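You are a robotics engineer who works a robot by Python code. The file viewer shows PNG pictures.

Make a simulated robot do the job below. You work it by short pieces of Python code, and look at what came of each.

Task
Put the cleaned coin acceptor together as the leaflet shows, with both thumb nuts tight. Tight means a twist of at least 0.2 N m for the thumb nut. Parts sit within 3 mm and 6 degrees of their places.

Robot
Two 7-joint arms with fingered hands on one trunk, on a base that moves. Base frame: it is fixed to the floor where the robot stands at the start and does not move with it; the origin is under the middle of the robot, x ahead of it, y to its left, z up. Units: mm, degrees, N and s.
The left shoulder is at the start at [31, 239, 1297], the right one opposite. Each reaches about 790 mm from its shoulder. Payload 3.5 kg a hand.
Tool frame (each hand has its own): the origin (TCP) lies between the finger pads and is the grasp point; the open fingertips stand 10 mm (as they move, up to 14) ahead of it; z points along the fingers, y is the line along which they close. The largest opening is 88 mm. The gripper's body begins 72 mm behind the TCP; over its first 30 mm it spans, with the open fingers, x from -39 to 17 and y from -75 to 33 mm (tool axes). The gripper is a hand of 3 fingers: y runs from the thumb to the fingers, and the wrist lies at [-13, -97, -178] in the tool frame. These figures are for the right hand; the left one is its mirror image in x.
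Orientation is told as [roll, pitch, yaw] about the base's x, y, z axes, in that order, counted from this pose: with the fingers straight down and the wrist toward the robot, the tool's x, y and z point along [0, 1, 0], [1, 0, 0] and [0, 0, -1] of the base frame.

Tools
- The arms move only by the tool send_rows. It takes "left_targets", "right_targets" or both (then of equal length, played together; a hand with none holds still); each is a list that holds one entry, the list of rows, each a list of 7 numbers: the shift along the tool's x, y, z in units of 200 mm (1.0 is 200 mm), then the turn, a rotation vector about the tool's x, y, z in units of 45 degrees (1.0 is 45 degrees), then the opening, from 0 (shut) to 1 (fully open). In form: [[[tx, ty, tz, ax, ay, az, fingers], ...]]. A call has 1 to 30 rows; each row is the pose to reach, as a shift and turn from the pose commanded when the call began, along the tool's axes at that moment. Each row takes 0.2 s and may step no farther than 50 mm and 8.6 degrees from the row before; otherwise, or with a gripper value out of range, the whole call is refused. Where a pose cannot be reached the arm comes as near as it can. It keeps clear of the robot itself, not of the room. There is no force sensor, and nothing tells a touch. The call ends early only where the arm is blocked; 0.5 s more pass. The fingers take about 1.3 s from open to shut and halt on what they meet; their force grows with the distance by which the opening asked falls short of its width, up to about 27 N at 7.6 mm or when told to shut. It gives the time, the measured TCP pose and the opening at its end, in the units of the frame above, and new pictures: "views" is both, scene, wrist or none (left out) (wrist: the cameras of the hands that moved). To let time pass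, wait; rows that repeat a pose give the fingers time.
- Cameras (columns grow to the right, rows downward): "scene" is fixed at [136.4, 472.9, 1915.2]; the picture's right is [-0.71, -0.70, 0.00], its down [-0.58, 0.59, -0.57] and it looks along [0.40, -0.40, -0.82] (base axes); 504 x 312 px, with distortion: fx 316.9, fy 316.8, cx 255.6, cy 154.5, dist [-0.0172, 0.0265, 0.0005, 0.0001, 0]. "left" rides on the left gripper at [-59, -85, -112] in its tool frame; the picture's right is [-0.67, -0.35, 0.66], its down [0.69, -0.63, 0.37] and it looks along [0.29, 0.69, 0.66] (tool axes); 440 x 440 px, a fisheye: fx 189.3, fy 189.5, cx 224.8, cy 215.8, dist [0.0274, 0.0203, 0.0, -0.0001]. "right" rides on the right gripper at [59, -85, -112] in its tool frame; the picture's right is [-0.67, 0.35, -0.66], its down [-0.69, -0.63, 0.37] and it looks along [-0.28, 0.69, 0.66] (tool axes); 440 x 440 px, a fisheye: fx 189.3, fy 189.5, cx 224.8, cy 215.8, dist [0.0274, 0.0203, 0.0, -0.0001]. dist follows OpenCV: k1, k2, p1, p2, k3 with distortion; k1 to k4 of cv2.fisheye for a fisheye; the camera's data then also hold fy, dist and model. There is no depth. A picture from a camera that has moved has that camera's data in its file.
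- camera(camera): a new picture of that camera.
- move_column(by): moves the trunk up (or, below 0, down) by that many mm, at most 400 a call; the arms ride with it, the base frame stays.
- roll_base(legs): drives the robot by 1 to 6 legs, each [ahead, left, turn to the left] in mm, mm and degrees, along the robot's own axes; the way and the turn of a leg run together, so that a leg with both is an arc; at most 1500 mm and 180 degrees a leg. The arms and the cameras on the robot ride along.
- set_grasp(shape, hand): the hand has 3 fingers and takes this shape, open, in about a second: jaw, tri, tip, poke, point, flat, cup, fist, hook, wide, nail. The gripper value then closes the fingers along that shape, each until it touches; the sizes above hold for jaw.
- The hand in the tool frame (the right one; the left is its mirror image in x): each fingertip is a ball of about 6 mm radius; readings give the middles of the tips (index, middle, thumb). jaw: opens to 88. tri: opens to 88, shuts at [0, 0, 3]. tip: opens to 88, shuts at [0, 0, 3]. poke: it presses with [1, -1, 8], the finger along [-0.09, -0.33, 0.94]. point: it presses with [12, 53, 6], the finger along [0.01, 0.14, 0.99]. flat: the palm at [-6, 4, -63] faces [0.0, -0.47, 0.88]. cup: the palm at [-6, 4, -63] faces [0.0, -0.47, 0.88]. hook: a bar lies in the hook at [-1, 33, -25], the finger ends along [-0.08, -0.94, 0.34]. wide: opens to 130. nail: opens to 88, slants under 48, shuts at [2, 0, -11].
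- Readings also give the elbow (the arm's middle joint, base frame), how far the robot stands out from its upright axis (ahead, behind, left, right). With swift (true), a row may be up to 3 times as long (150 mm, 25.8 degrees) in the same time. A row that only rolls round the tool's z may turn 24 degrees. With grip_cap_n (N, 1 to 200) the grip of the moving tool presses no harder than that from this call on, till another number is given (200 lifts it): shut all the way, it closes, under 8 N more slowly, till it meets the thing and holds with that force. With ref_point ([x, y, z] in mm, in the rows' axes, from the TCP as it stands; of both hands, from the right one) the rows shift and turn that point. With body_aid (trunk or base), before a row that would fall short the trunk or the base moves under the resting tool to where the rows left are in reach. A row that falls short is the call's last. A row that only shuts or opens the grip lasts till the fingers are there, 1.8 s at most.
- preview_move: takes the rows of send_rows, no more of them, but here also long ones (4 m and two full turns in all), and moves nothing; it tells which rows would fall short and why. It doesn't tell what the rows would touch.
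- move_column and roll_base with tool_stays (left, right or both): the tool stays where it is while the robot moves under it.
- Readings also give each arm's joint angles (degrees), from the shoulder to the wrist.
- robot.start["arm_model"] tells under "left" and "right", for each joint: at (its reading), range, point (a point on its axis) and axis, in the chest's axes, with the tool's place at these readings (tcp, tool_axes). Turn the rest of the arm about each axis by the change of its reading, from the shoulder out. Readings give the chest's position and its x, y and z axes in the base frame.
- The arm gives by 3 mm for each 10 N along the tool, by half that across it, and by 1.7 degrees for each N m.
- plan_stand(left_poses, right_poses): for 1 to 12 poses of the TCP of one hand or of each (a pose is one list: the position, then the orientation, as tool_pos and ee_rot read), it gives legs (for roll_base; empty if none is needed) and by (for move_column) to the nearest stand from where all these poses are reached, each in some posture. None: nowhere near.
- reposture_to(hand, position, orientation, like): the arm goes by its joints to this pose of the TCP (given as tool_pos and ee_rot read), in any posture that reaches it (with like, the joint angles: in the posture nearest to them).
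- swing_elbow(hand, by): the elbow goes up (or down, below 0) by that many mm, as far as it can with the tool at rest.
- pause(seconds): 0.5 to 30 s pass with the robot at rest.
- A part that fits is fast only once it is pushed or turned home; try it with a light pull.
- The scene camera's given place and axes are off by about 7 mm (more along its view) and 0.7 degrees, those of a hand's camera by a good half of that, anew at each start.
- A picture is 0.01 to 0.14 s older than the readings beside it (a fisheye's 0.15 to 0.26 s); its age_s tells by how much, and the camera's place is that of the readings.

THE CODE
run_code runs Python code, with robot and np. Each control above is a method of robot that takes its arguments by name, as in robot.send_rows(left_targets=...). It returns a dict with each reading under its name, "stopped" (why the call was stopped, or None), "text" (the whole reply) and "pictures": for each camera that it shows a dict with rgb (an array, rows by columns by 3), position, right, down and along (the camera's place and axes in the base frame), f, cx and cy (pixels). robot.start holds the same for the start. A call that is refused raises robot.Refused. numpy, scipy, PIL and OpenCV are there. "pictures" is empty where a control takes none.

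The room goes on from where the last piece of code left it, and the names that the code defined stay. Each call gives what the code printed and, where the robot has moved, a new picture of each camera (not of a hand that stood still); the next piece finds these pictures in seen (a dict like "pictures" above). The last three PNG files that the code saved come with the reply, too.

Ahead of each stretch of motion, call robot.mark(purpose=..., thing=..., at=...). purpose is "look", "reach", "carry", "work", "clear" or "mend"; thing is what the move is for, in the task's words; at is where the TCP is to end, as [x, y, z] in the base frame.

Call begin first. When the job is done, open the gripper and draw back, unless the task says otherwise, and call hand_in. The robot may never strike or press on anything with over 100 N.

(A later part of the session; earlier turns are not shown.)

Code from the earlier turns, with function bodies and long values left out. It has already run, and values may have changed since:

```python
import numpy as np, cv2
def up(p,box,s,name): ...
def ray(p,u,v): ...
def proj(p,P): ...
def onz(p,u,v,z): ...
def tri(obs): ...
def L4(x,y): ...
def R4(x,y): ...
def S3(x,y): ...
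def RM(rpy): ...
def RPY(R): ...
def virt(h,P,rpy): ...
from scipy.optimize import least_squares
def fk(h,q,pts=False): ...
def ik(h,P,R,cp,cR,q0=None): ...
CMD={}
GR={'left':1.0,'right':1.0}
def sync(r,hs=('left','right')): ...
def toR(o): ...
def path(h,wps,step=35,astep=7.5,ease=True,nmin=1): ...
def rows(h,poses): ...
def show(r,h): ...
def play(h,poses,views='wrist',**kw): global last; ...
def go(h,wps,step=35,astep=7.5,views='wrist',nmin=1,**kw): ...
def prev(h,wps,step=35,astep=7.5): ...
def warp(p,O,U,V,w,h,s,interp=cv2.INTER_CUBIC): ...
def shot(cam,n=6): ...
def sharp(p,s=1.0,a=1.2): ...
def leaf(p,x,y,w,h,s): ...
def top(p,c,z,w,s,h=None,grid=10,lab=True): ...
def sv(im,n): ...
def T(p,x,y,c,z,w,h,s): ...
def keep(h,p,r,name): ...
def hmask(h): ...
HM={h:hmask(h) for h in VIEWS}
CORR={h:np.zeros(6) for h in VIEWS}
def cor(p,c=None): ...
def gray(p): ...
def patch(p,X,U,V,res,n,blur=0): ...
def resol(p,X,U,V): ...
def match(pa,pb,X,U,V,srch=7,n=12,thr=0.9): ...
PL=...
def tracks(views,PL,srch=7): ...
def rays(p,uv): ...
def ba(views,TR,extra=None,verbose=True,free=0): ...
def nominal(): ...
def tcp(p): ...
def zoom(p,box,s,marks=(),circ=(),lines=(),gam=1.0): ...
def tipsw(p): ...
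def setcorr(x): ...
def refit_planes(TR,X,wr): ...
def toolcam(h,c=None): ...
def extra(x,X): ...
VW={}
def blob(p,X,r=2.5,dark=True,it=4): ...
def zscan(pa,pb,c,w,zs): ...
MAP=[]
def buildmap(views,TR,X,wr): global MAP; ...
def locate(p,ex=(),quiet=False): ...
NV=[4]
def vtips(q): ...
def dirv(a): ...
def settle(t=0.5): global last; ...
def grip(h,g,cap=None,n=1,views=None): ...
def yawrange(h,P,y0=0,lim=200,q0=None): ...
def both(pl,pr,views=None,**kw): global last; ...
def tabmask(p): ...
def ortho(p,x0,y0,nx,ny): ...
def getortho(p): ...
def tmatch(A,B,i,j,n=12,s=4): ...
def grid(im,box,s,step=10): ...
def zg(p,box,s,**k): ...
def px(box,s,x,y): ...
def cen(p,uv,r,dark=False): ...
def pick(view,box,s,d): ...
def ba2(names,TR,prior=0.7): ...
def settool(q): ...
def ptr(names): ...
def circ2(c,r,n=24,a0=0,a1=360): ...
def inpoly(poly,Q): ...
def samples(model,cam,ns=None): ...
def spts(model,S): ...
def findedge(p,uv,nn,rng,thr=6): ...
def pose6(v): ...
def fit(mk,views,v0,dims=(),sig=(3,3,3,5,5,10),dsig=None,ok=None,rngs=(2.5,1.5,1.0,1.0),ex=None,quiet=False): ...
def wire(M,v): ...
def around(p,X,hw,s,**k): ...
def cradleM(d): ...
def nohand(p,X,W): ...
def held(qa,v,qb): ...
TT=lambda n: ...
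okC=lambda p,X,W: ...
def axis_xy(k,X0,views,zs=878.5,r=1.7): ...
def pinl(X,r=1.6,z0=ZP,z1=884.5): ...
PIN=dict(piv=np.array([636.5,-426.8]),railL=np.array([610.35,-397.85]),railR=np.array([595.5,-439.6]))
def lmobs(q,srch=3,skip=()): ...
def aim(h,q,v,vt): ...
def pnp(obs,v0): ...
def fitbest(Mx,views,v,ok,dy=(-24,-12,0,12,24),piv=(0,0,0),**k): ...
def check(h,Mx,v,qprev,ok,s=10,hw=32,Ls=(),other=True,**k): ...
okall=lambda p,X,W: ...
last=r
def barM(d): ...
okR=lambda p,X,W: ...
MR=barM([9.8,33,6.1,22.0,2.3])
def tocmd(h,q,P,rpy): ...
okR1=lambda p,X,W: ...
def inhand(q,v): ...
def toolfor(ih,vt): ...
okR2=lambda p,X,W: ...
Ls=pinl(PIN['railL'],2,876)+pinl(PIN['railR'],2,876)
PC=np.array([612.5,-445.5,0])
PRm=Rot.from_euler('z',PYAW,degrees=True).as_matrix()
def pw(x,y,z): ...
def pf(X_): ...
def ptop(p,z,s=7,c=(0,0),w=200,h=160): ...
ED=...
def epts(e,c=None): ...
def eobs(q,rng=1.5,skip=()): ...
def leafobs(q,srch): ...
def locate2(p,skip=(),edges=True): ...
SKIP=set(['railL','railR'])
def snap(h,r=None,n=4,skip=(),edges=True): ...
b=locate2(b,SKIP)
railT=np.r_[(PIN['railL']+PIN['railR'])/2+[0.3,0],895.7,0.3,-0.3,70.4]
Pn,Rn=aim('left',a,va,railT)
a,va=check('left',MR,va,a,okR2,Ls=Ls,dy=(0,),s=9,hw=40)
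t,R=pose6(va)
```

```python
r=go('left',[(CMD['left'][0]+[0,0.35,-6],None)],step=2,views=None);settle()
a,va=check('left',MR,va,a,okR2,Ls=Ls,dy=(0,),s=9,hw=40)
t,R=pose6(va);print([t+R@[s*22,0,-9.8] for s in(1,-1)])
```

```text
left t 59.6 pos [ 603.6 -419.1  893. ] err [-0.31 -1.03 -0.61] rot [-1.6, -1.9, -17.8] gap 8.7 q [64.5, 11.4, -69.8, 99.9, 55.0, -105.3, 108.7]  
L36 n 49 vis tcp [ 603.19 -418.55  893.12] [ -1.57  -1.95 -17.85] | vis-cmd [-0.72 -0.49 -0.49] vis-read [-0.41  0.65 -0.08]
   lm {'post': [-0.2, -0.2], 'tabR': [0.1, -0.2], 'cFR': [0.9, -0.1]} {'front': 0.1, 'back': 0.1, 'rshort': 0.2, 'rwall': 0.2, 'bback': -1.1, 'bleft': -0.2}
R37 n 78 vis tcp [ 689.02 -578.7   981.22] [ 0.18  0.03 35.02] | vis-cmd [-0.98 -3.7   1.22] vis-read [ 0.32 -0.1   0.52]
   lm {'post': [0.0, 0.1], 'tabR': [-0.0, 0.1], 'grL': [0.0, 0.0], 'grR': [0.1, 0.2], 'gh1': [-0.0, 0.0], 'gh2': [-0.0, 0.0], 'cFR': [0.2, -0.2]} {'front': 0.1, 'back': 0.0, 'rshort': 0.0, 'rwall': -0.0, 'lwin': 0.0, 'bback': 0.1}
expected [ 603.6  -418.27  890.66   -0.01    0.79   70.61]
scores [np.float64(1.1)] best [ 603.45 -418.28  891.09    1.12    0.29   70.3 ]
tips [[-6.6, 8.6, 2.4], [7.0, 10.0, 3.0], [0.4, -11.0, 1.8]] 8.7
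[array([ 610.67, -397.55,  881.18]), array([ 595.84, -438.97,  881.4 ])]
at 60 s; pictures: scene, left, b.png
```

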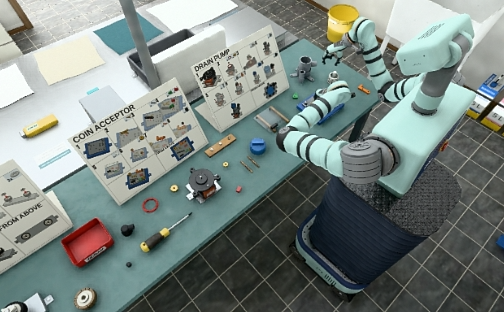

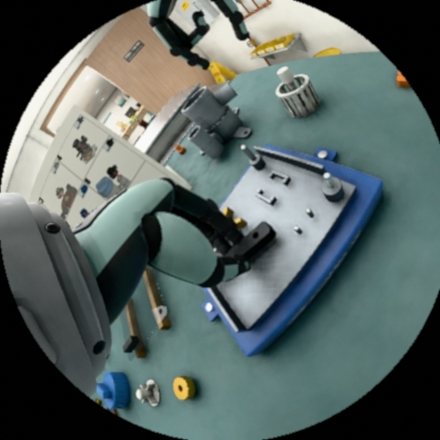

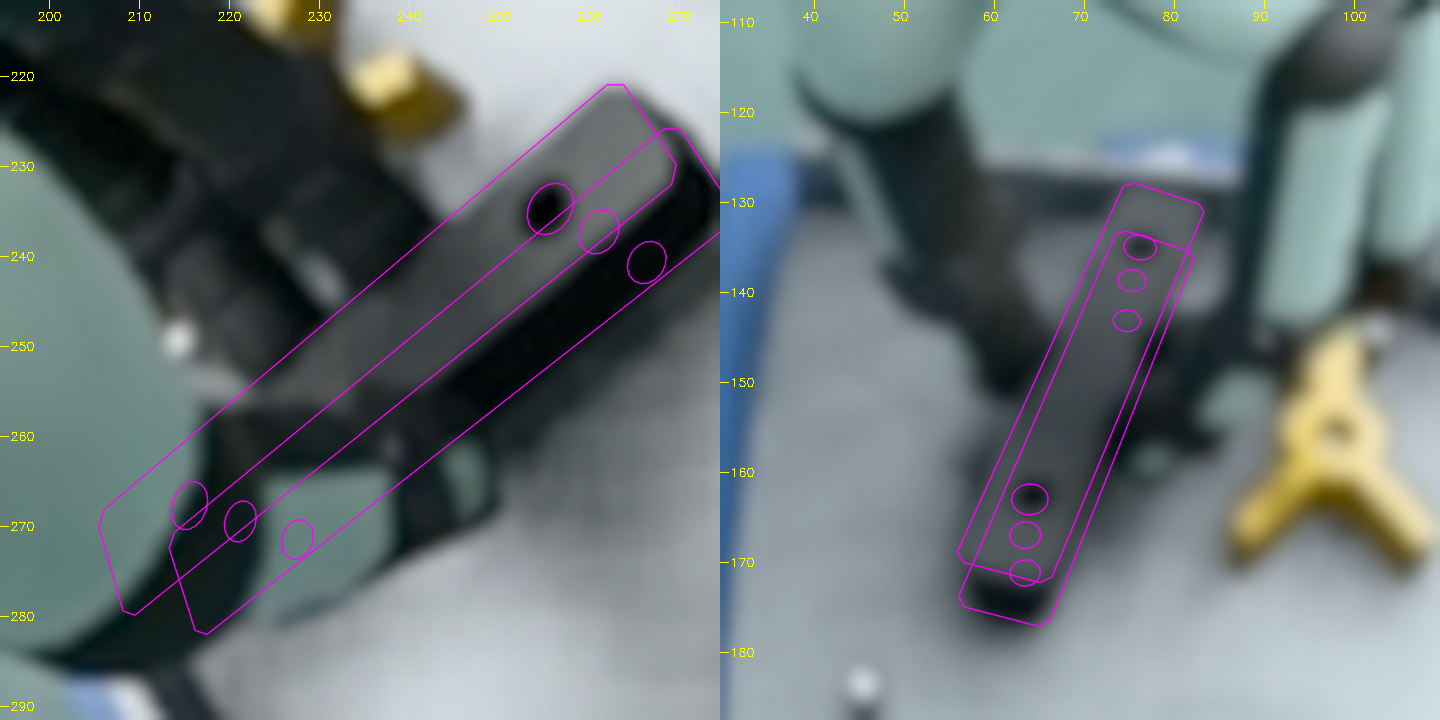

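```python
r=go('left',[(CMD['left'][0]+[-0.2,-0.2,-6],None)],step=2.5,views=None);settle()
a,va=check('left',MR,va,a,okR2,Ls=Ls,dy=(0,),s=9,hw=40)
if va[2]<887.2:
    robot.mark(purpose='clear',thing='coin rail (dark bar)',at=[604,-400,940])
    r=grip('left',0.19,n=2)
    P0,R0c=CMD['left']
    r=go('left',[(P0+[0,0,18],R0c),([604,-395,940],[0,0,-10])],step=14,astep=4,views=None);settle()
    a=snap('left');b=snap('right')
    va=fitbest(MR,[a,b],va,lambda p,X,W:np.ones(len(X),bool)&nohand(p,X,W),dy=(0,))
    sv(np.hstack([ptop(p,886,s=4.5,w=160,h=140) for p in (a,b)]),'a.png')
```

```text
left t 61.1 pos [ 603.2 -418.   888.1] err [-0.51  0.27  0.49] rot [-1.7, -2.1, -17.9] gap 8.7 q [64.2, 11.4, -70.2, 99.5, 54.1, -104.5, 108.5]  
L38 n 51 vis tcp [ 603.28 -418.51  888.71] [ -1.57  -2.03 -17.88] | vis-cmd [-0.43 -0.24  1.09] vis-read [-0.12 -0.51  0.81]
   lm {'tabR': [0.0, -0.1], 'cFR': [0.5, -0.1]} {'front': 0.1, 'back': 0.1, 'rshort': 0.1, 'rwall': 0.1, 'bback': -1.0, 'bleft': -0.1}
R39 n 79 vis tcp [ 688.59 -578.55  981.45] [ 0.16  0.03 35.02] | vis-cmd [-1.41 -3.55  1.45] vis-read [ 0.29 -0.15  0.55]
   lm {'post': [0.1, -0.2], 'tabR': [-0.1, 0.1], 'grL': [0.2, 0.1], 'grR': [0.1, 0.4], 'gh1': [-0.0, -0.1], 'gh2': [-0.1, 0.0], 'cFR': [0.2, -0.2]} {'front': 0.1, 'back': 0.0, 'rshort': -0.0, 'rwall': -0.0, 'lwin': 0.1, 'bback': 0.1}
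expected [ 603.55 -418.24  886.68    1.03    0.28   70.27]
scores [np.float64(1.03)] best [ 604.45 -418.52  886.1     2.15   -1.47   70.81]
tips [[-6.6, 8.6, 2.4], [7.0, 10.0, 3.0], [0.4, -11.0, 1.8]] 8.4
left t 62.9 pos [ 603.3 -418.   887.2] err [-0.41  0.27 -0.41] rot [-1.7, -2.1, -17.9] gap 17.3 q [64.1, 11.3, -70.2, 99.3, 54.0, -104.2, 108.3]  
   tips [[-7.4, 13.3, 3.1], [6.5, 12.3, 1.3], [0.2, -14.5, 2.0]]
left t 64.7 pos [ 603.  -393.6  941.5] err [-1.   1.4  1.5] rot [0.0, -0.2, -10.0] gap 17.3 q [67.2, 11.9, -63.8, 104.8, 69.5, -125.1, 122.3]  
L40 n 65 vis tcp [ 603.58 -393.99  939.05] [  0.09  -0.09 -10.03] | vis-cmd [-0.42  1.01 -0.95] vis-read [ 0.48 -0.59 -2.05]
   lm {'post': [-0.0, -0.1], 'tabR': [-0.1, -0.1], 'stud2': [-0.2, -0.5], 'gh2': [-0.1, -0.1], 'cFR': [0.6, -0.1]} {'front': 0.0, 'back': 0.1, 'rshort': -0.0, 'rwall': 0.1, 'bback': 0.1}
R41 n 78 vis tcp [ 689.1  -578.67  981.24] [ 0.19  0.04 35.02] | vis-cmd [-0.9  -3.67  1.24] vis-read [ 0.4  -0.07  0.44]
   lm {'post': [-0.0, 0.1], 'tabR': [-0.0, 0.1], 'grL': [0.0, 0.2], 'grR': [0.0, 0.3], 'gh1': [-0.0, 0.0], 'gh2': [0.0, 0.1], 'cFR': [0.2, -0.2]} {'front': 0.0, 'back': 0.0, 'rshort': 0.0, 'rwall': 0.0, 'lwin': 0.2, 'bback': 0.0}
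scores [np.float64(1.23)] best [ 603.76 -418.95  885.81    2.64   -0.54   71.52]
at 65 s; pictures: scene, left, b.png, a.png
```

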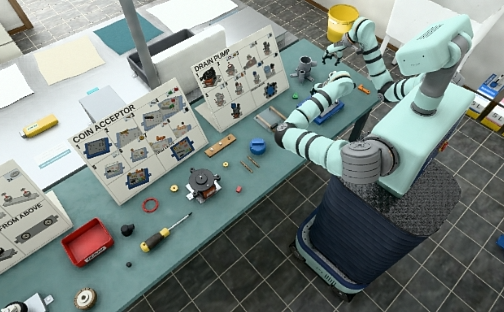

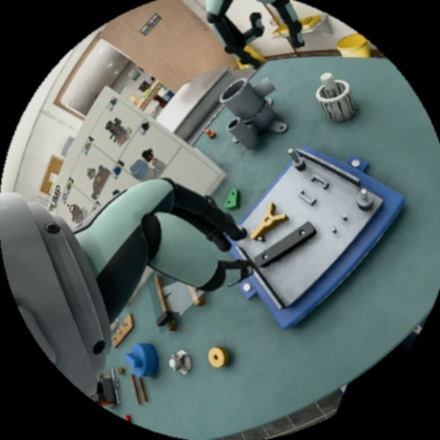

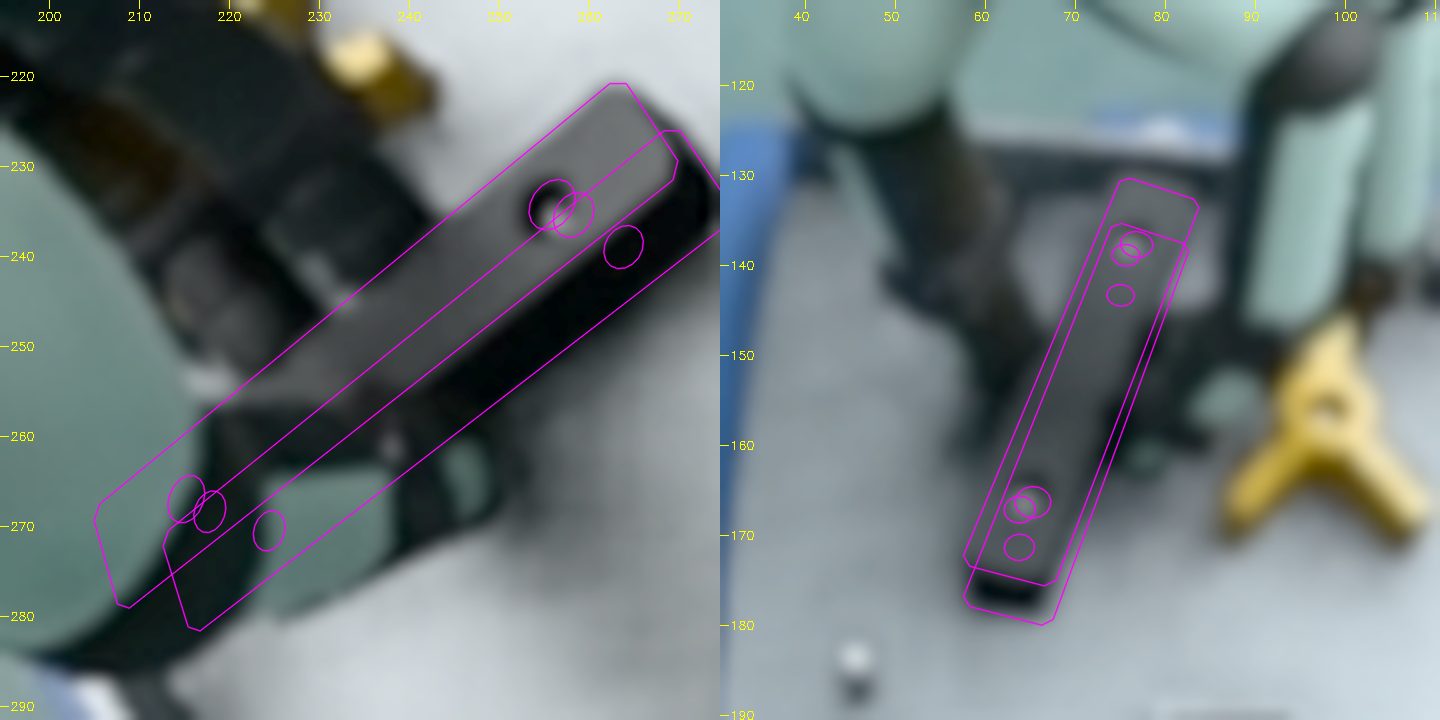

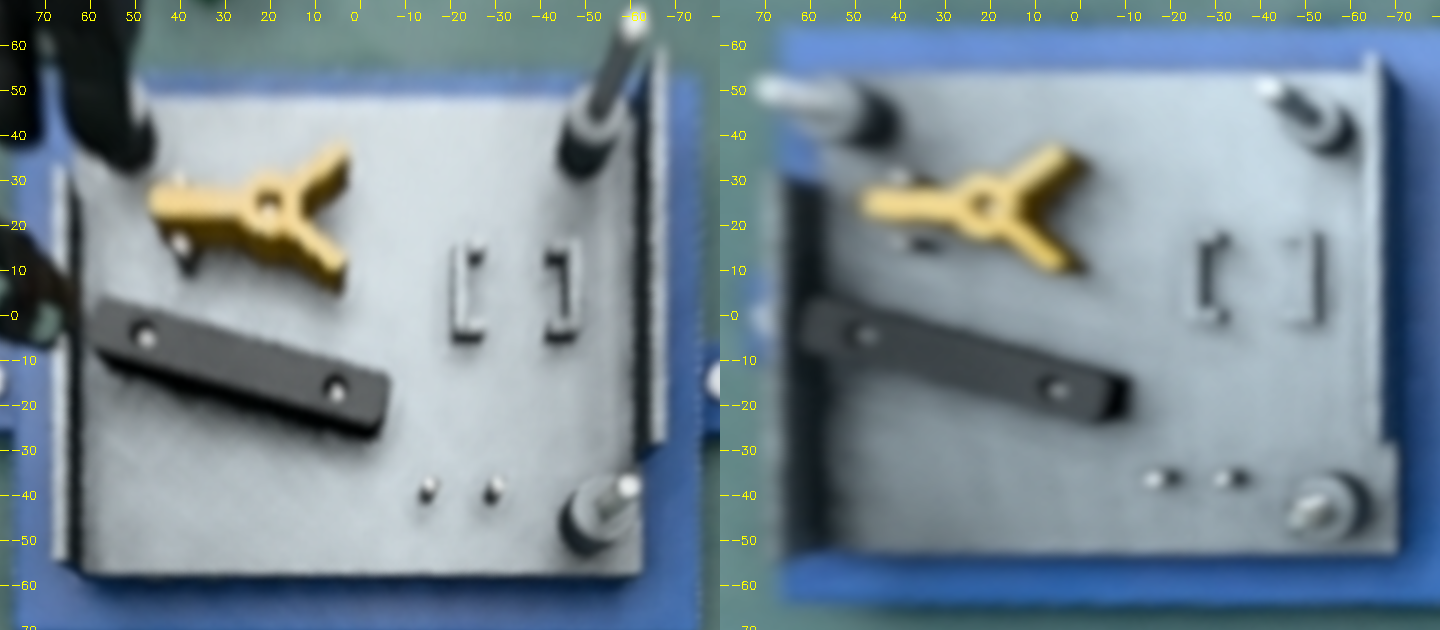

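```python
def boxM(d):
    H,L,W=d;return dict(out=np.array([(L,-W),(L,W),(-L,W),(-L,-W)]),H=H,holes=[])
sv(np.hstack([top(sharp(VW[n]),[565,110],859.5,50,9,grid=10) for n in('L4','L29','L31')]),'a.png')
v=fit(boxM,[VW['L4'],VW['L29'],VW['L31']],[566,110,859.5,0,0,114],dims=[10,11.5,7.5],sig=(3,3,1,.01,.01,5),dsig=[1,2,2],rngs=(3,2,1.5,1,1))
MB=boxM(v[6:]);vB=v[:6]
sv(np.hstack([around(VW[n],v[:3],18,13,lines=wire(MB,v),gam=.8) for n in('L4','L29','L31')]),'b.png')
sv(np.vstack([np.hstack([ptop(sharp(VW[n]),880,s=14,c=(9,-36),w=44,h=36) for n in ns]) for ns in(('L11','L21'),('L40','R41'))]),'c.png')
```

```text
fit [566.46 110.27 859.55  -0.     0.   116.59   9.12  11.     7.43] 
  sd [0.06 0.07 0.1  0.01 0.01 0.53 0.21 0.09 0.06] n [63, 51, 51] med px 0.297
at 65 s; pictures: a.png, b.png, c.png
```

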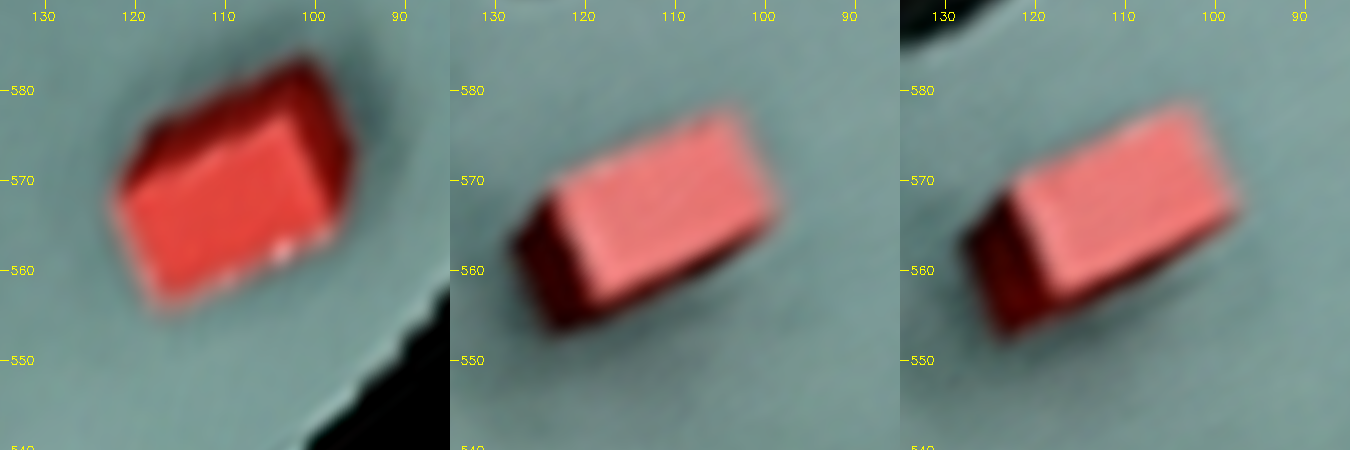

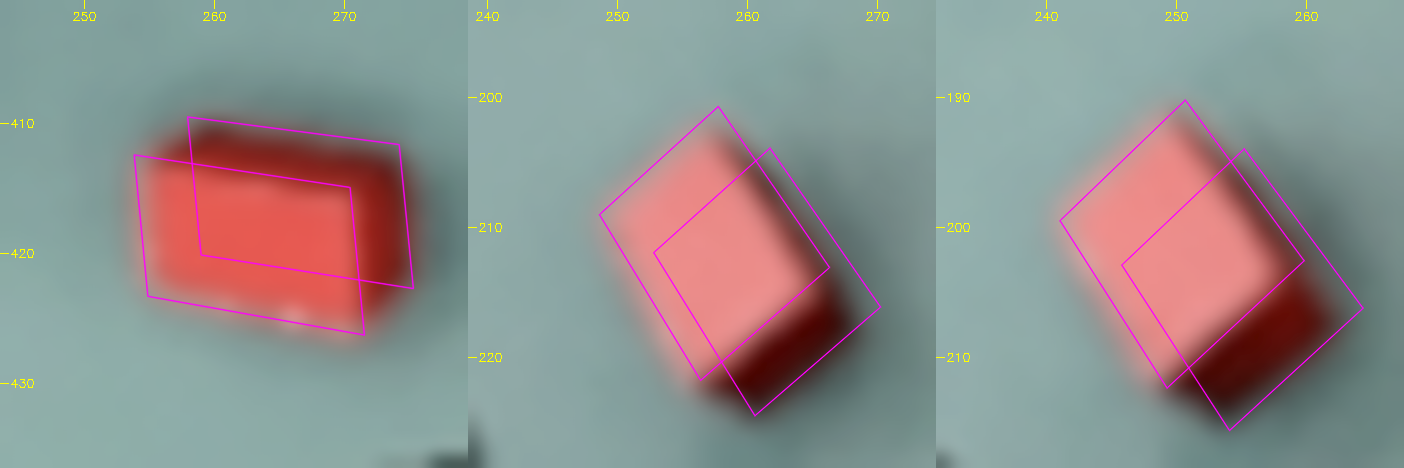

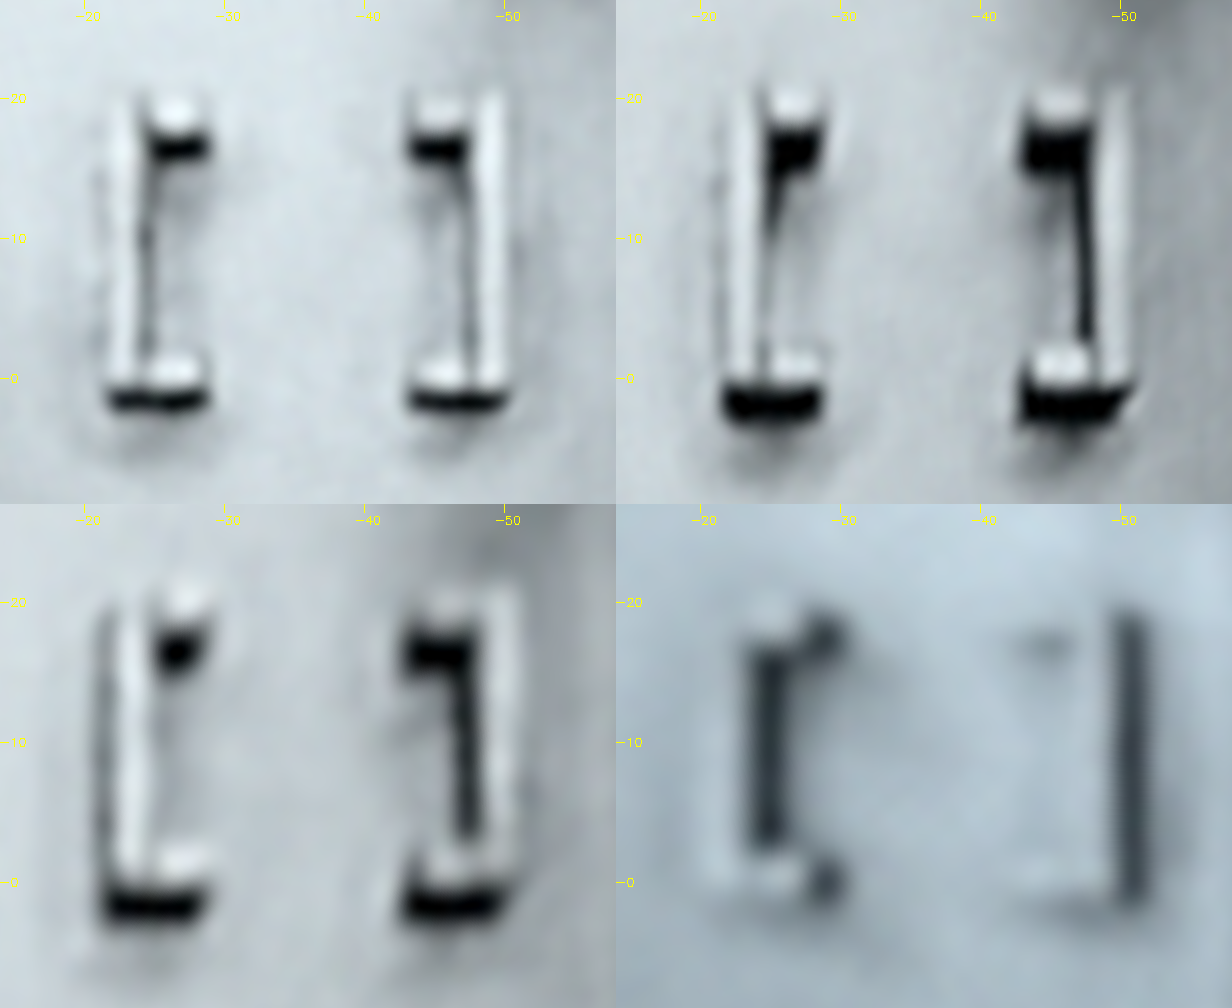

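```python
MB=boxM([10,11,7.1])
robot.mark(purpose='reach',thing='magnet (red block)',at=[566.5,110.3,861])
r=robot.set_grasp(shape='tip',hand='left');last=r;GR['left']=1.0
r=go('left',[([595,-250,955],[0,0,0],0.7),([568,70,940],[0,0,24],0.36),([566.3,109.5,893],[0,0,26.5],0.33)],step=38,views=None);settle();print(last['left_elbow'],last['left_fingertips'])
a=snap('left',edges=False)
v=fit(lambda d:MB,[a],vB,sig=(3,3,.05,.01,.01,5),rngs=(3,2,1.5,1));vB=v
sv(np.hstack([around(a,v[:3],30,10,lines=wire(MB,v),gam=.8),top(a,[565,110],859.5,60,10,grid=10)]),'b.png')
```

```text
left t 70.3 pos [566.7 108.8 891.9] err [ 0.4 -0.7 -1.1] rot [-0.1, -0.1, 26.3] gap 31.3 q [6.5, 92.7, -28.2, 130.1, 52.4, -71.6, 109.5]  
[263.5, 239.9, 1186.2] [[0.0, 20.0, 2.7], [6.8, -2.6, -39.3], [-0.8, -20.7, 1.5]]
L42 n 136 vis tcp [566.58 108.63 891.81] [-0.11 -0.11 26.36] | vis-cmd [ 0.28 -0.87 -1.19] vis-read [-0.22 -0.17 -0.09]
   lm {} {}
fit [566.66 110.1  859.54  -0.     0.   116.22] 
  sd [0.08 0.09 0.05 0.01 0.01 0.74] n [57] med px 0.213
at 71 s; pictures: scene, left, b.png
```

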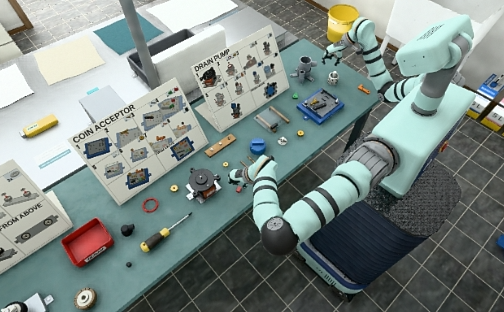

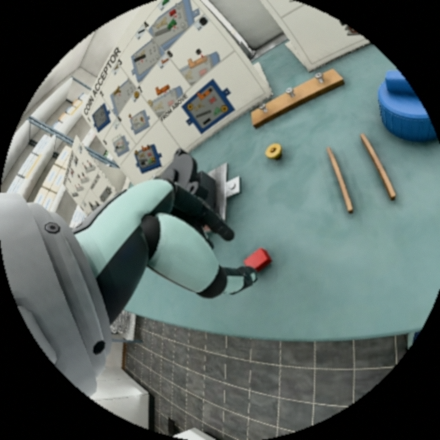

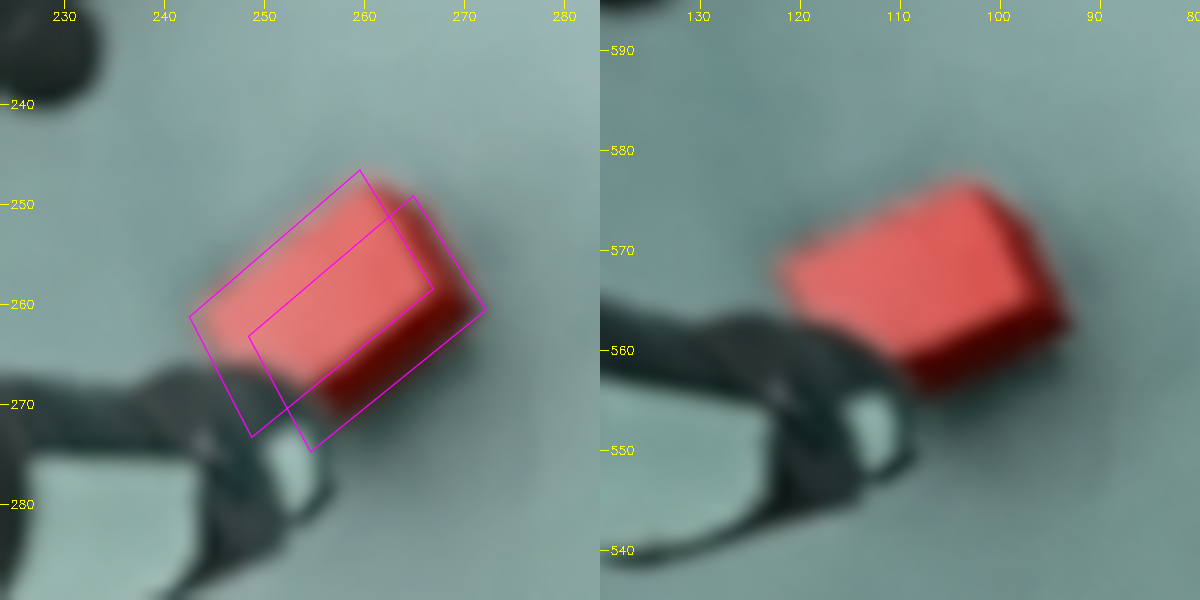

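```python
O_,U_,V_=PL['leafA'][:3];Q=sharp(a)
sv(np.hstack([warp(Q,O_+U_*290+V_*20,U_,V_,120,115,6,cv2.INTER_LANCZOS4),warp(Q,O_+U_*-15+V_*115,U_,V_,120,115,6,cv2.INTER_LANCZOS4)]),'a.png')
Pn,Rn=tocmd('left',a,[566.6,110.1,860.8],[0,0,25.3])
r=go('left',[(Pn+[0,0,18],Rn,0.31),(Pn,Rn,0.31)],step=12,views=None)
r=grip('left',0.0,cap=6);r=settle(1.0);show(r,'left');print(r['left_fingertips'])
a=snap('left',edges=False);aG=a
okB=lambda p,X,W:((X[:,0]<-5)|((X[:,1]<0)&(X[:,0]>7))) if p['hand']=='left' else ((np.abs(X[:,0])>6)|(X[:,2]>-1))
vG=fit(lambda d:MB,[a],vB,sig=(3,3,.2,1,1,5),ok=okB,rngs=(3,2,1.5,1))
sv(around(a,vG[:3],32,12,lines=wire(MB,vG),gam=.7,circ=[(t,6) for t in vtips(a)[::2]]),'b.png')
t,R=pose6(vG);print('tips in part frame',[R.T@(x_-t) for x_ in vtips(a)[::2]])
```

```text
left t 72.0 pos [566.4 110.4 860.5] err [ 0.08 -0.57 -1.49] rot [0.3, 0.1, 25.5] gap 29.6 q [5.9, 87.3, -30.8, 126.8, 47.3, -70.9, 107.1]  
left t 73.5 pos [566.4 110.4 860.6] err [ 0.08 -0.57 -1.39] rot [0.3, 0.1, 25.5] gap 12.2 q [5.9, 87.3, -30.8, 126.8, 47.4, -70.9, 107.1]  
   tips [[-0.7, 11.1, 3.4], [7.5, -3.2, -41.2], [0.1, -11.8, 2.3]]
left t 74.5 pos [566.4 110.4 860.7] err [ 0.08 -0.57 -1.29] rot [0.3, 0.1, 25.5] gap 10.8 q [5.9, 87.3, -30.8, 126.9, 47.4, -70.9, 107.1]  
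[[0.3, 10.0, 2.6], [7.1, -3.1, -47.7], [0.1, -11.8, 2.3]]
L43 n 118 vis tcp [565.89 109.9  860.79] [ 0.32  0.17 25.47] | vis-cmd [-0.43 -1.06 -1.2 ] vis-read [-0.51 -0.5   0.09]
   lm {} {}
fit [565.84 109.88 859.49   1.18  -0.49 116.32] 
  sd [0.16 0.16 0.2  1.11 0.66 0.77] n [30] med px 0.099
tips in part frame [array([  0.16, -10.07,  -1.12]), array([ 0.28, 11.73, -1.21])]
at 74 s; pictures: scene, left, a.png, b.png
```

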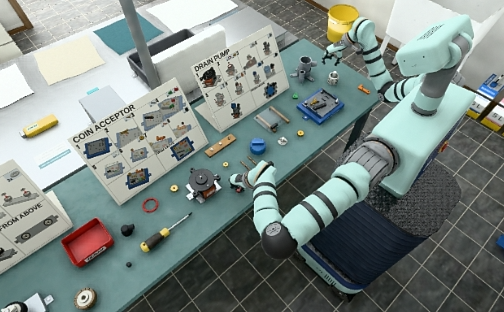

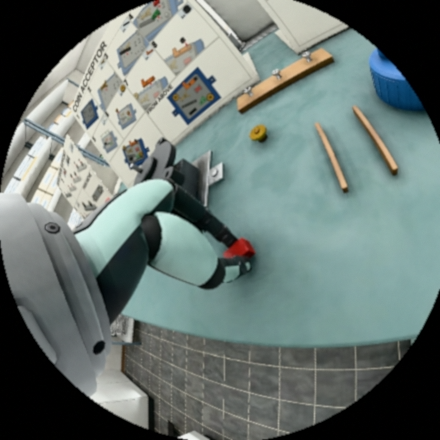

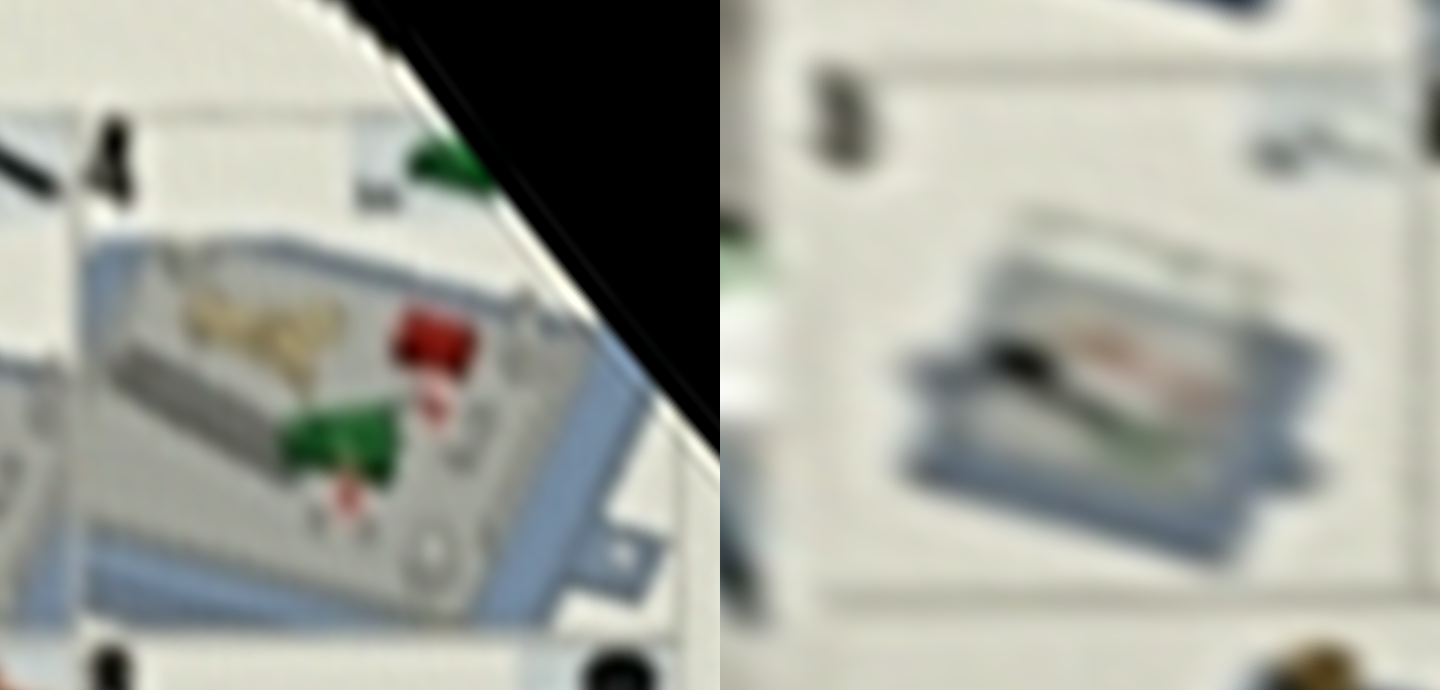

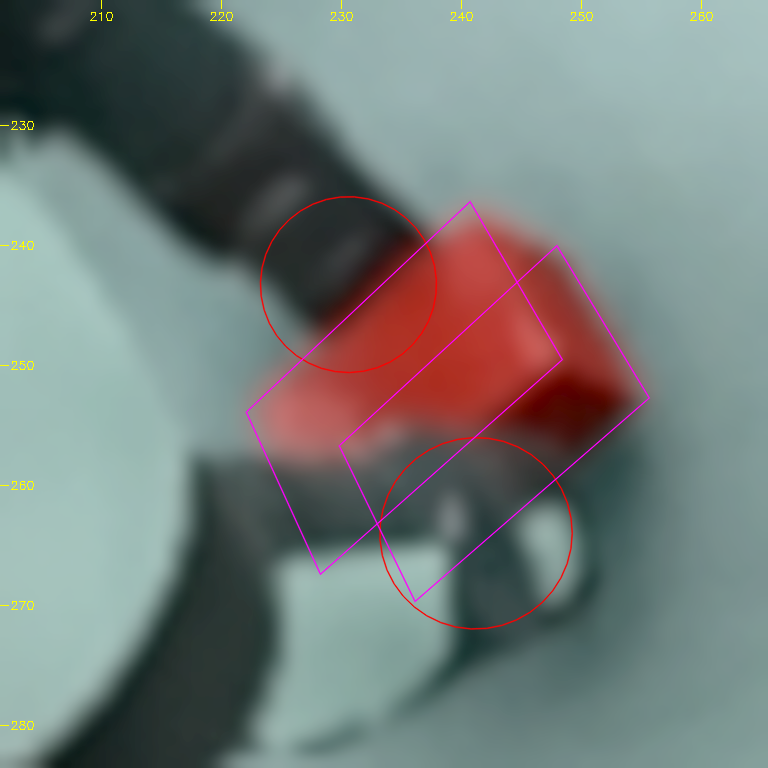

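```python
redT=np.r_[pw(9.4,-36.05,885.8),0,0,86.8]
ih=inhand(aG,np.r_[vG[:3],0.5,0,vG[5]])
Pt,Rt=toolfor(ih,redT+[0,0,10,0,0,0]);Pt=Pt-[0,-0.4,-1.0];print(Pt,RPY(Rt))
wp=[(CMD['left'][0]+[0,0,25],None),([568,70,935],[0,0,23]),([600,-300,955],[0,0,3]),(Pt+[-2,25,42],Rt),(Pt+[0,0,18],Rt),(Pt,Rt)]
rr=prev('left',wp,step=32)
if 'every row' in rr['text']:
    robot.mark(purpose='carry',thing='magnet (red block)',at=(Pt-[0,0,10]).round().tolist())
    r=go('left',wp,step=32,views=None);settle()
    a,va=check('left',MB,vG,aG,okB,dy=(-6,0,6),s=11,hw=30)
    print(pf(va[:3]))
```

```text
[ 619.91 -481.62  898.1 ] [ 0.33 -0.33 -4.04]
every row is in reach
left fingertips at the last pose, as now bent (base frame): [[630.0, -482.0, 894.0], [617.0, -475.0, 945.0], [608.0, -481.0, 895.0]]
left t 79.4 pos [ 617.8 -480.4  897.5] err [-2.11  1.22 -0.6 ] rot [0.0, -0.5, -4.4] gap 10.7 q [79.9, -2.6, -76.5, 77.1, 66.2, -106.6, 125.6]  
L44 n 50 vis tcp [ 617.76 -483.9   896.01] [ 0.16 -0.35 -4.09] | vis-cmd [-2.16 -2.28 -2.09] vis-read [ 0.16 -1.3   0.51]
   lm {'tabR': [-0.1, 0.1], 'cFR': [0.1, 0.1]} {'front': -0.1, 'rshort': -0.1, 'rwall': -0.1, 'lwin': 0.0, 'bback': -0.0}
R45 n 77 vis tcp [ 689.02 -579.    980.98] [ 0.2   0.   35.01] | vis-cmd [-0.98 -4.    0.98] vis-read [ 0.42 -1.9  -0.62]
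   lm {'post': [0.0, 0.1], 'tabR': [-0.1, 0.1], 'grR': [-0.0, 0.0], 'gh1': [-0.1, -0.1], 'gh2': [0.0, -0.0], 'cFR': [0.1, -0.0]} {'front': -0.0, 'back': 0.1, 'rshort': 0.0, 'rwall': -0.0, 'bback': -0.0}
expected [ 617.72 -483.9   894.71    0.66   -0.32   86.75]
scores [np.float64(1.38), np.float64(1.37), np.float64(1.36)] best [ 618.93 -483.33  892.88    6.28    0.02   86.27]
tips [[0.3, 10.0, 2.6], [6.8, -2.4, -49.0], [0.1, -11.8, 2.3]] 10.7
[  8.53 -37.41 892.88]
at 80 s; pictures: scene, left, b.png
```

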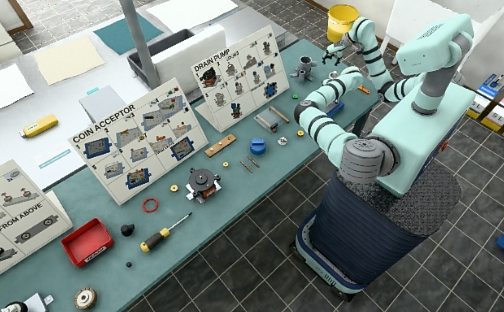

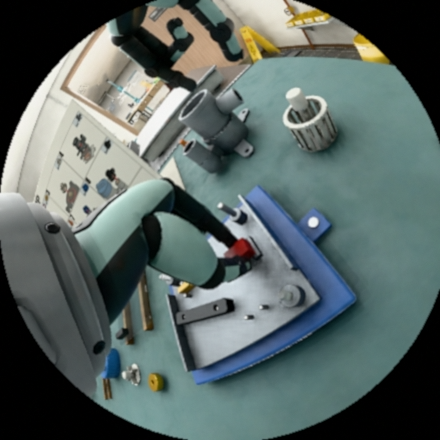

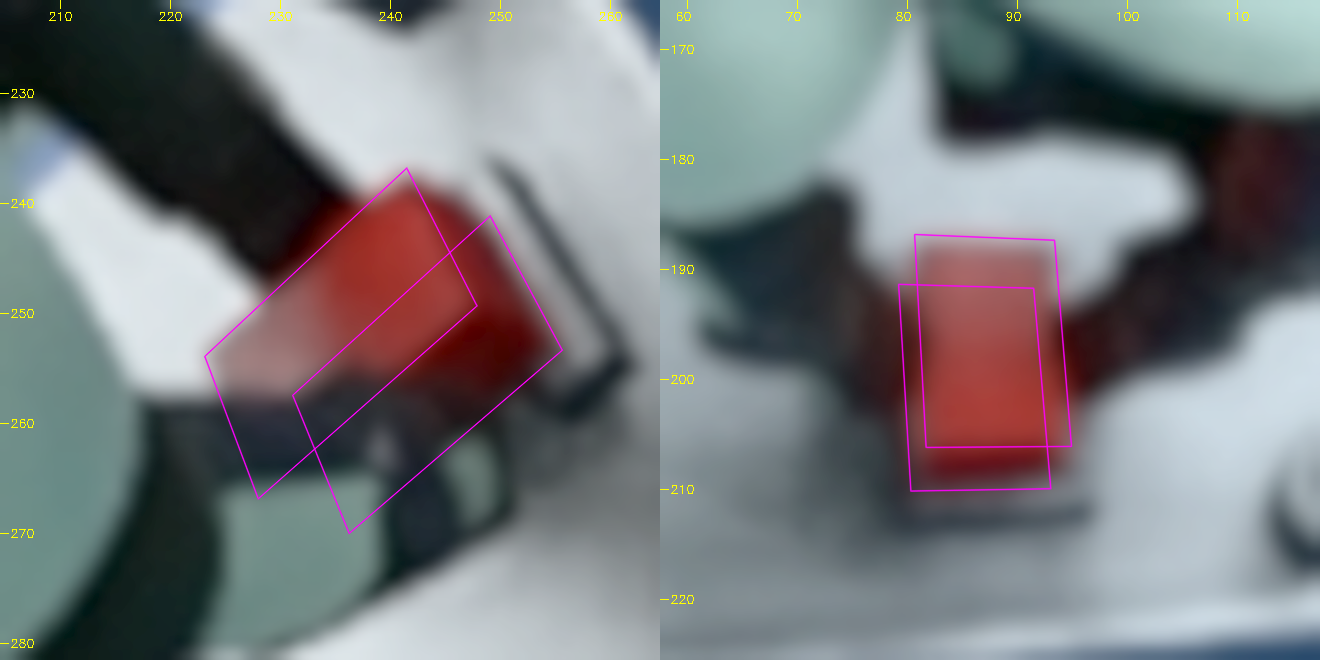

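```python
vp=held(TT(aG['name']),vG,TT(a['name']));b=VW['R45']
v=fit(boxM,[a,b],vp,dims=[10,10.8,7.0],dsig=[.1,.3,.3],sig=(2,2,2,.7,.7,3),ok=okB,rngs=(2,1.5,1));print(pf(v[:3]),pf(vp[:3]))
sv(np.hstack([ptop(p,v[2],s=14,c=(9,-36),w=50,h=44) for p in(a,b)]),'a.png');va=v[:6]
```

```text
fit [ 618.72 -483.78  893.4     1.14   -1.07   86.01    9.97   10.61    6.69] 
  sd [0.12 0.16 0.28 0.74 0.65 0.61 0.1  0.08 0.08] n [30, 50] med px 0.198
[  8.34 -37.87 893.4 ] [  7.35 -38.05 894.71]
at 80 s; pictures: a.png
```

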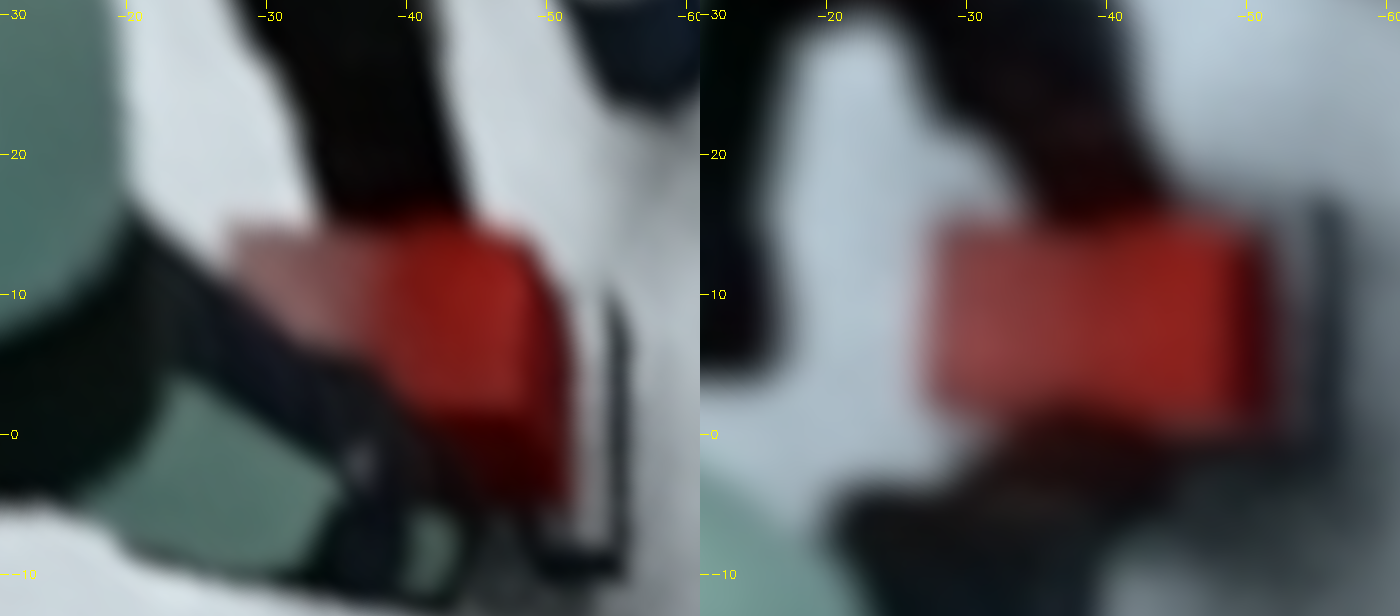

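```python
MB=boxM([10,10.6,6.7])
def check(h,Mx,v,qprev,ok,s=10,hw=32,Ls=(),other=True,sig=(2,2,2,2,2,4),rngs=(2,1.5,1,1),gam=.7):
    q=snap(h);views=[q]+([snap('right' if h=='left' else 'left')] if other else [])
    vp=held((qprev['TP'],qprev['TR']),v,(q['TP'],q['TR']));print('expected',vp)
    v2=fit(lambda d:Mx,views,vp,ok=ok,sig=sig,rngs=rngs)
    sv(np.hstack([around(p,v2[:3],hw,s,lines=wire(Mx,v2)+list(Ls),gam=gam) for p in views]),'b.png')
    print('plate frame',pf(v2[:3]),'tips',last[h+'_fingertips'],last[h+'_finger_gap'])
    return q,v2
r=go('left',[(CMD['left'][0]+PRm@[1.2,1.85,-0.8],None)],step=2.5,views=None);settle()
a,va=check('left',MB,va,a,okB,s=11,hw=30,sig=(2,2,2,.7,.7,3))
```

```text
left t 81.2 pos [ 619.9 -477.7  894.7] err [-1.31  2.14 -2.6 ] rot [-0.1, -0.4, -4.3] gap 11.5 q [81.4, -1.6, -78.4, 77.6, 67.4, -104.9, 126.3]  
L46 n 49 vis tcp [ 619.09 -480.14  895.56] [ 0.11 -0.34 -4.07] | vis-cmd [-2.13 -0.3  -1.74] vis-read [-0.61 -2.14  0.66]
   lm {'tabR': [-0.1, 0.2], 'cFR': [-0.0, 0.4]} {'front': -0.1, 'rshort': -0.2, 'rwall': -0.1, 'lwin': 0.0, 'bback': -0.1}
R47 n 78 vis tcp [ 688.98 -578.8   981.09] [ 0.18  0.   35.02] | vis-cmd [-1.02 -3.8   1.09] vis-read [ 0.38 -1.7  -0.51]
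   lm {'post': [0.1, 0.0], 'tabR': [-0.1, 0.1], 'grL': [-0.1, 0.4], 'grR': [-0.0, 0.1], 'gh1': [-0.0, -0.0], 'gh2': [-0.0, 0.0], 'cFR': [0.1, -0.2]} {'front': -0.0, 'back': 0.0, 'rshort': 0.1, 'rwall': -0.0, 'bback': 0.0}
expected [ 620.05 -480.03  892.95    1.15   -1.01   86.04]
fit [ 619.66 -479.6   893.23    1.32   -0.78   81.74] 
  sd [0.12 0.12 0.24 0.59 0.5  0.57] n [27, 46] med px 0.11699999999999999
plate frame [  9.05 -33.65 893.23] tips [[-0.8, 9.8, 3.5], [6.8, -2.4, -49.0], [-0.4, -11.6, 2.1]] 11.6
at 82 s; pictures: scene, left, b.png
```

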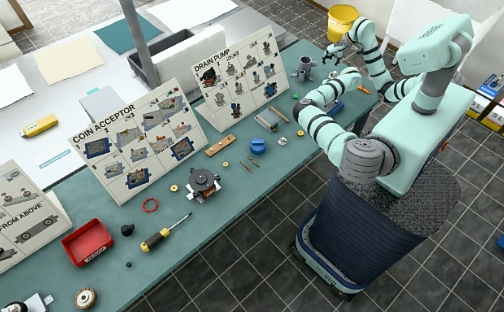

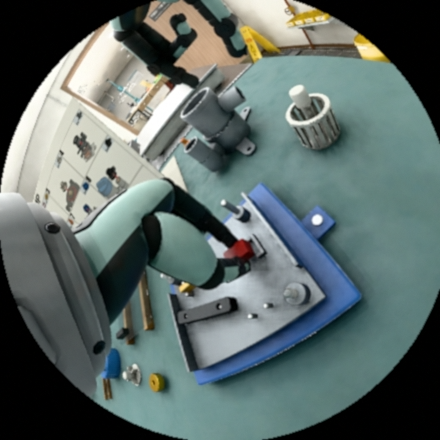

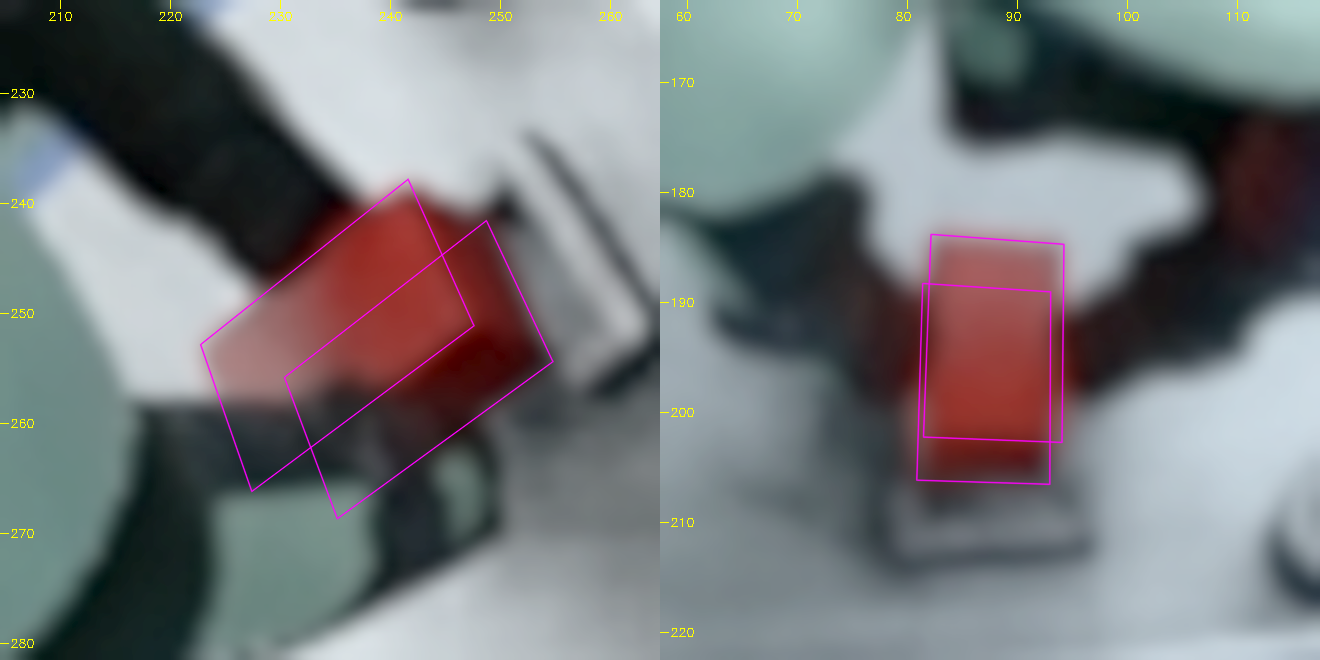

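```python
Pn,Rn=aim('left',a,va,np.r_[pw(9.4,-35.8,892.7),1.2,-0.8,86.6])
r=go('left',[(Pn,Rn)],step=1.5,astep=2,views=None);settle(0.8)
a,va=check('left',MB,va,a,okB,s=11,hw=30,sig=(2,2,2,.7,.7,3))
```

```text
left t 82.8 pos [ 620.6 -482.4  894.4] err [-0.89 -0.34 -2.37] rot [0.4, -0.5, 0.6] gap 11.7 q [87.8, -3.1, -83.9, 74.1, 74.1, -103.1, 133.2]  
L48 n 57 vis tcp [ 620.49 -483.3   895.3 ] [ 0.48 -0.3   0.73] | vis-cmd [-1.   -1.24 -1.47] vis-read [-0.11 -0.7   0.8 ]
   lm {'tabR': [-0.1, 0.2], 'cFR': [-0.0, 0.4]} {'front': -0.0, 'rshort': -0.1, 'rwall': -0.1, 'lwin': 0.0, 'bback': -0.0}
R49 n 78 vis tcp [ 688.95 -578.69  981.2 ] [ 0.18  0.01 35.02] | vis-cmd [-1.05 -3.69  1.2 ] vis-read [ 0.45 -1.59 -0.4 ]
   lm {'post': [0.1, -0.1], 'tabR': [-0.2, 0.1], 'grL': [0.1, 0.2], 'grR': [-0.1, 0.3], 'gh1': [-0.1, -0.1], 'gh2': [0.0, 0.0], 'cFR': [0.2, -0.4]} {'front': 0.0, 'back': 0.0, 'rshort': 0.0, 'rwall': -0.0, 'bback': -0.0}
expected [ 621.01 -482.69  892.97    1.39   -1.14   86.54]
fit [ 620.27 -483.49  893.42    1.3    -2.8    87.5 ] 
  sd [0.11 0.14 0.26 0.59 0.69 0.58] n [28, 47] med px 0.207
plate frame [  9.88 -37.5  893.42] tips [[-0.8, 9.8, 3.5], [6.8, -2.4, -49.0], [-0.4, -11.6, 2.1]] 11.7
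at 84 s; pictures: scene, left, b.png
```

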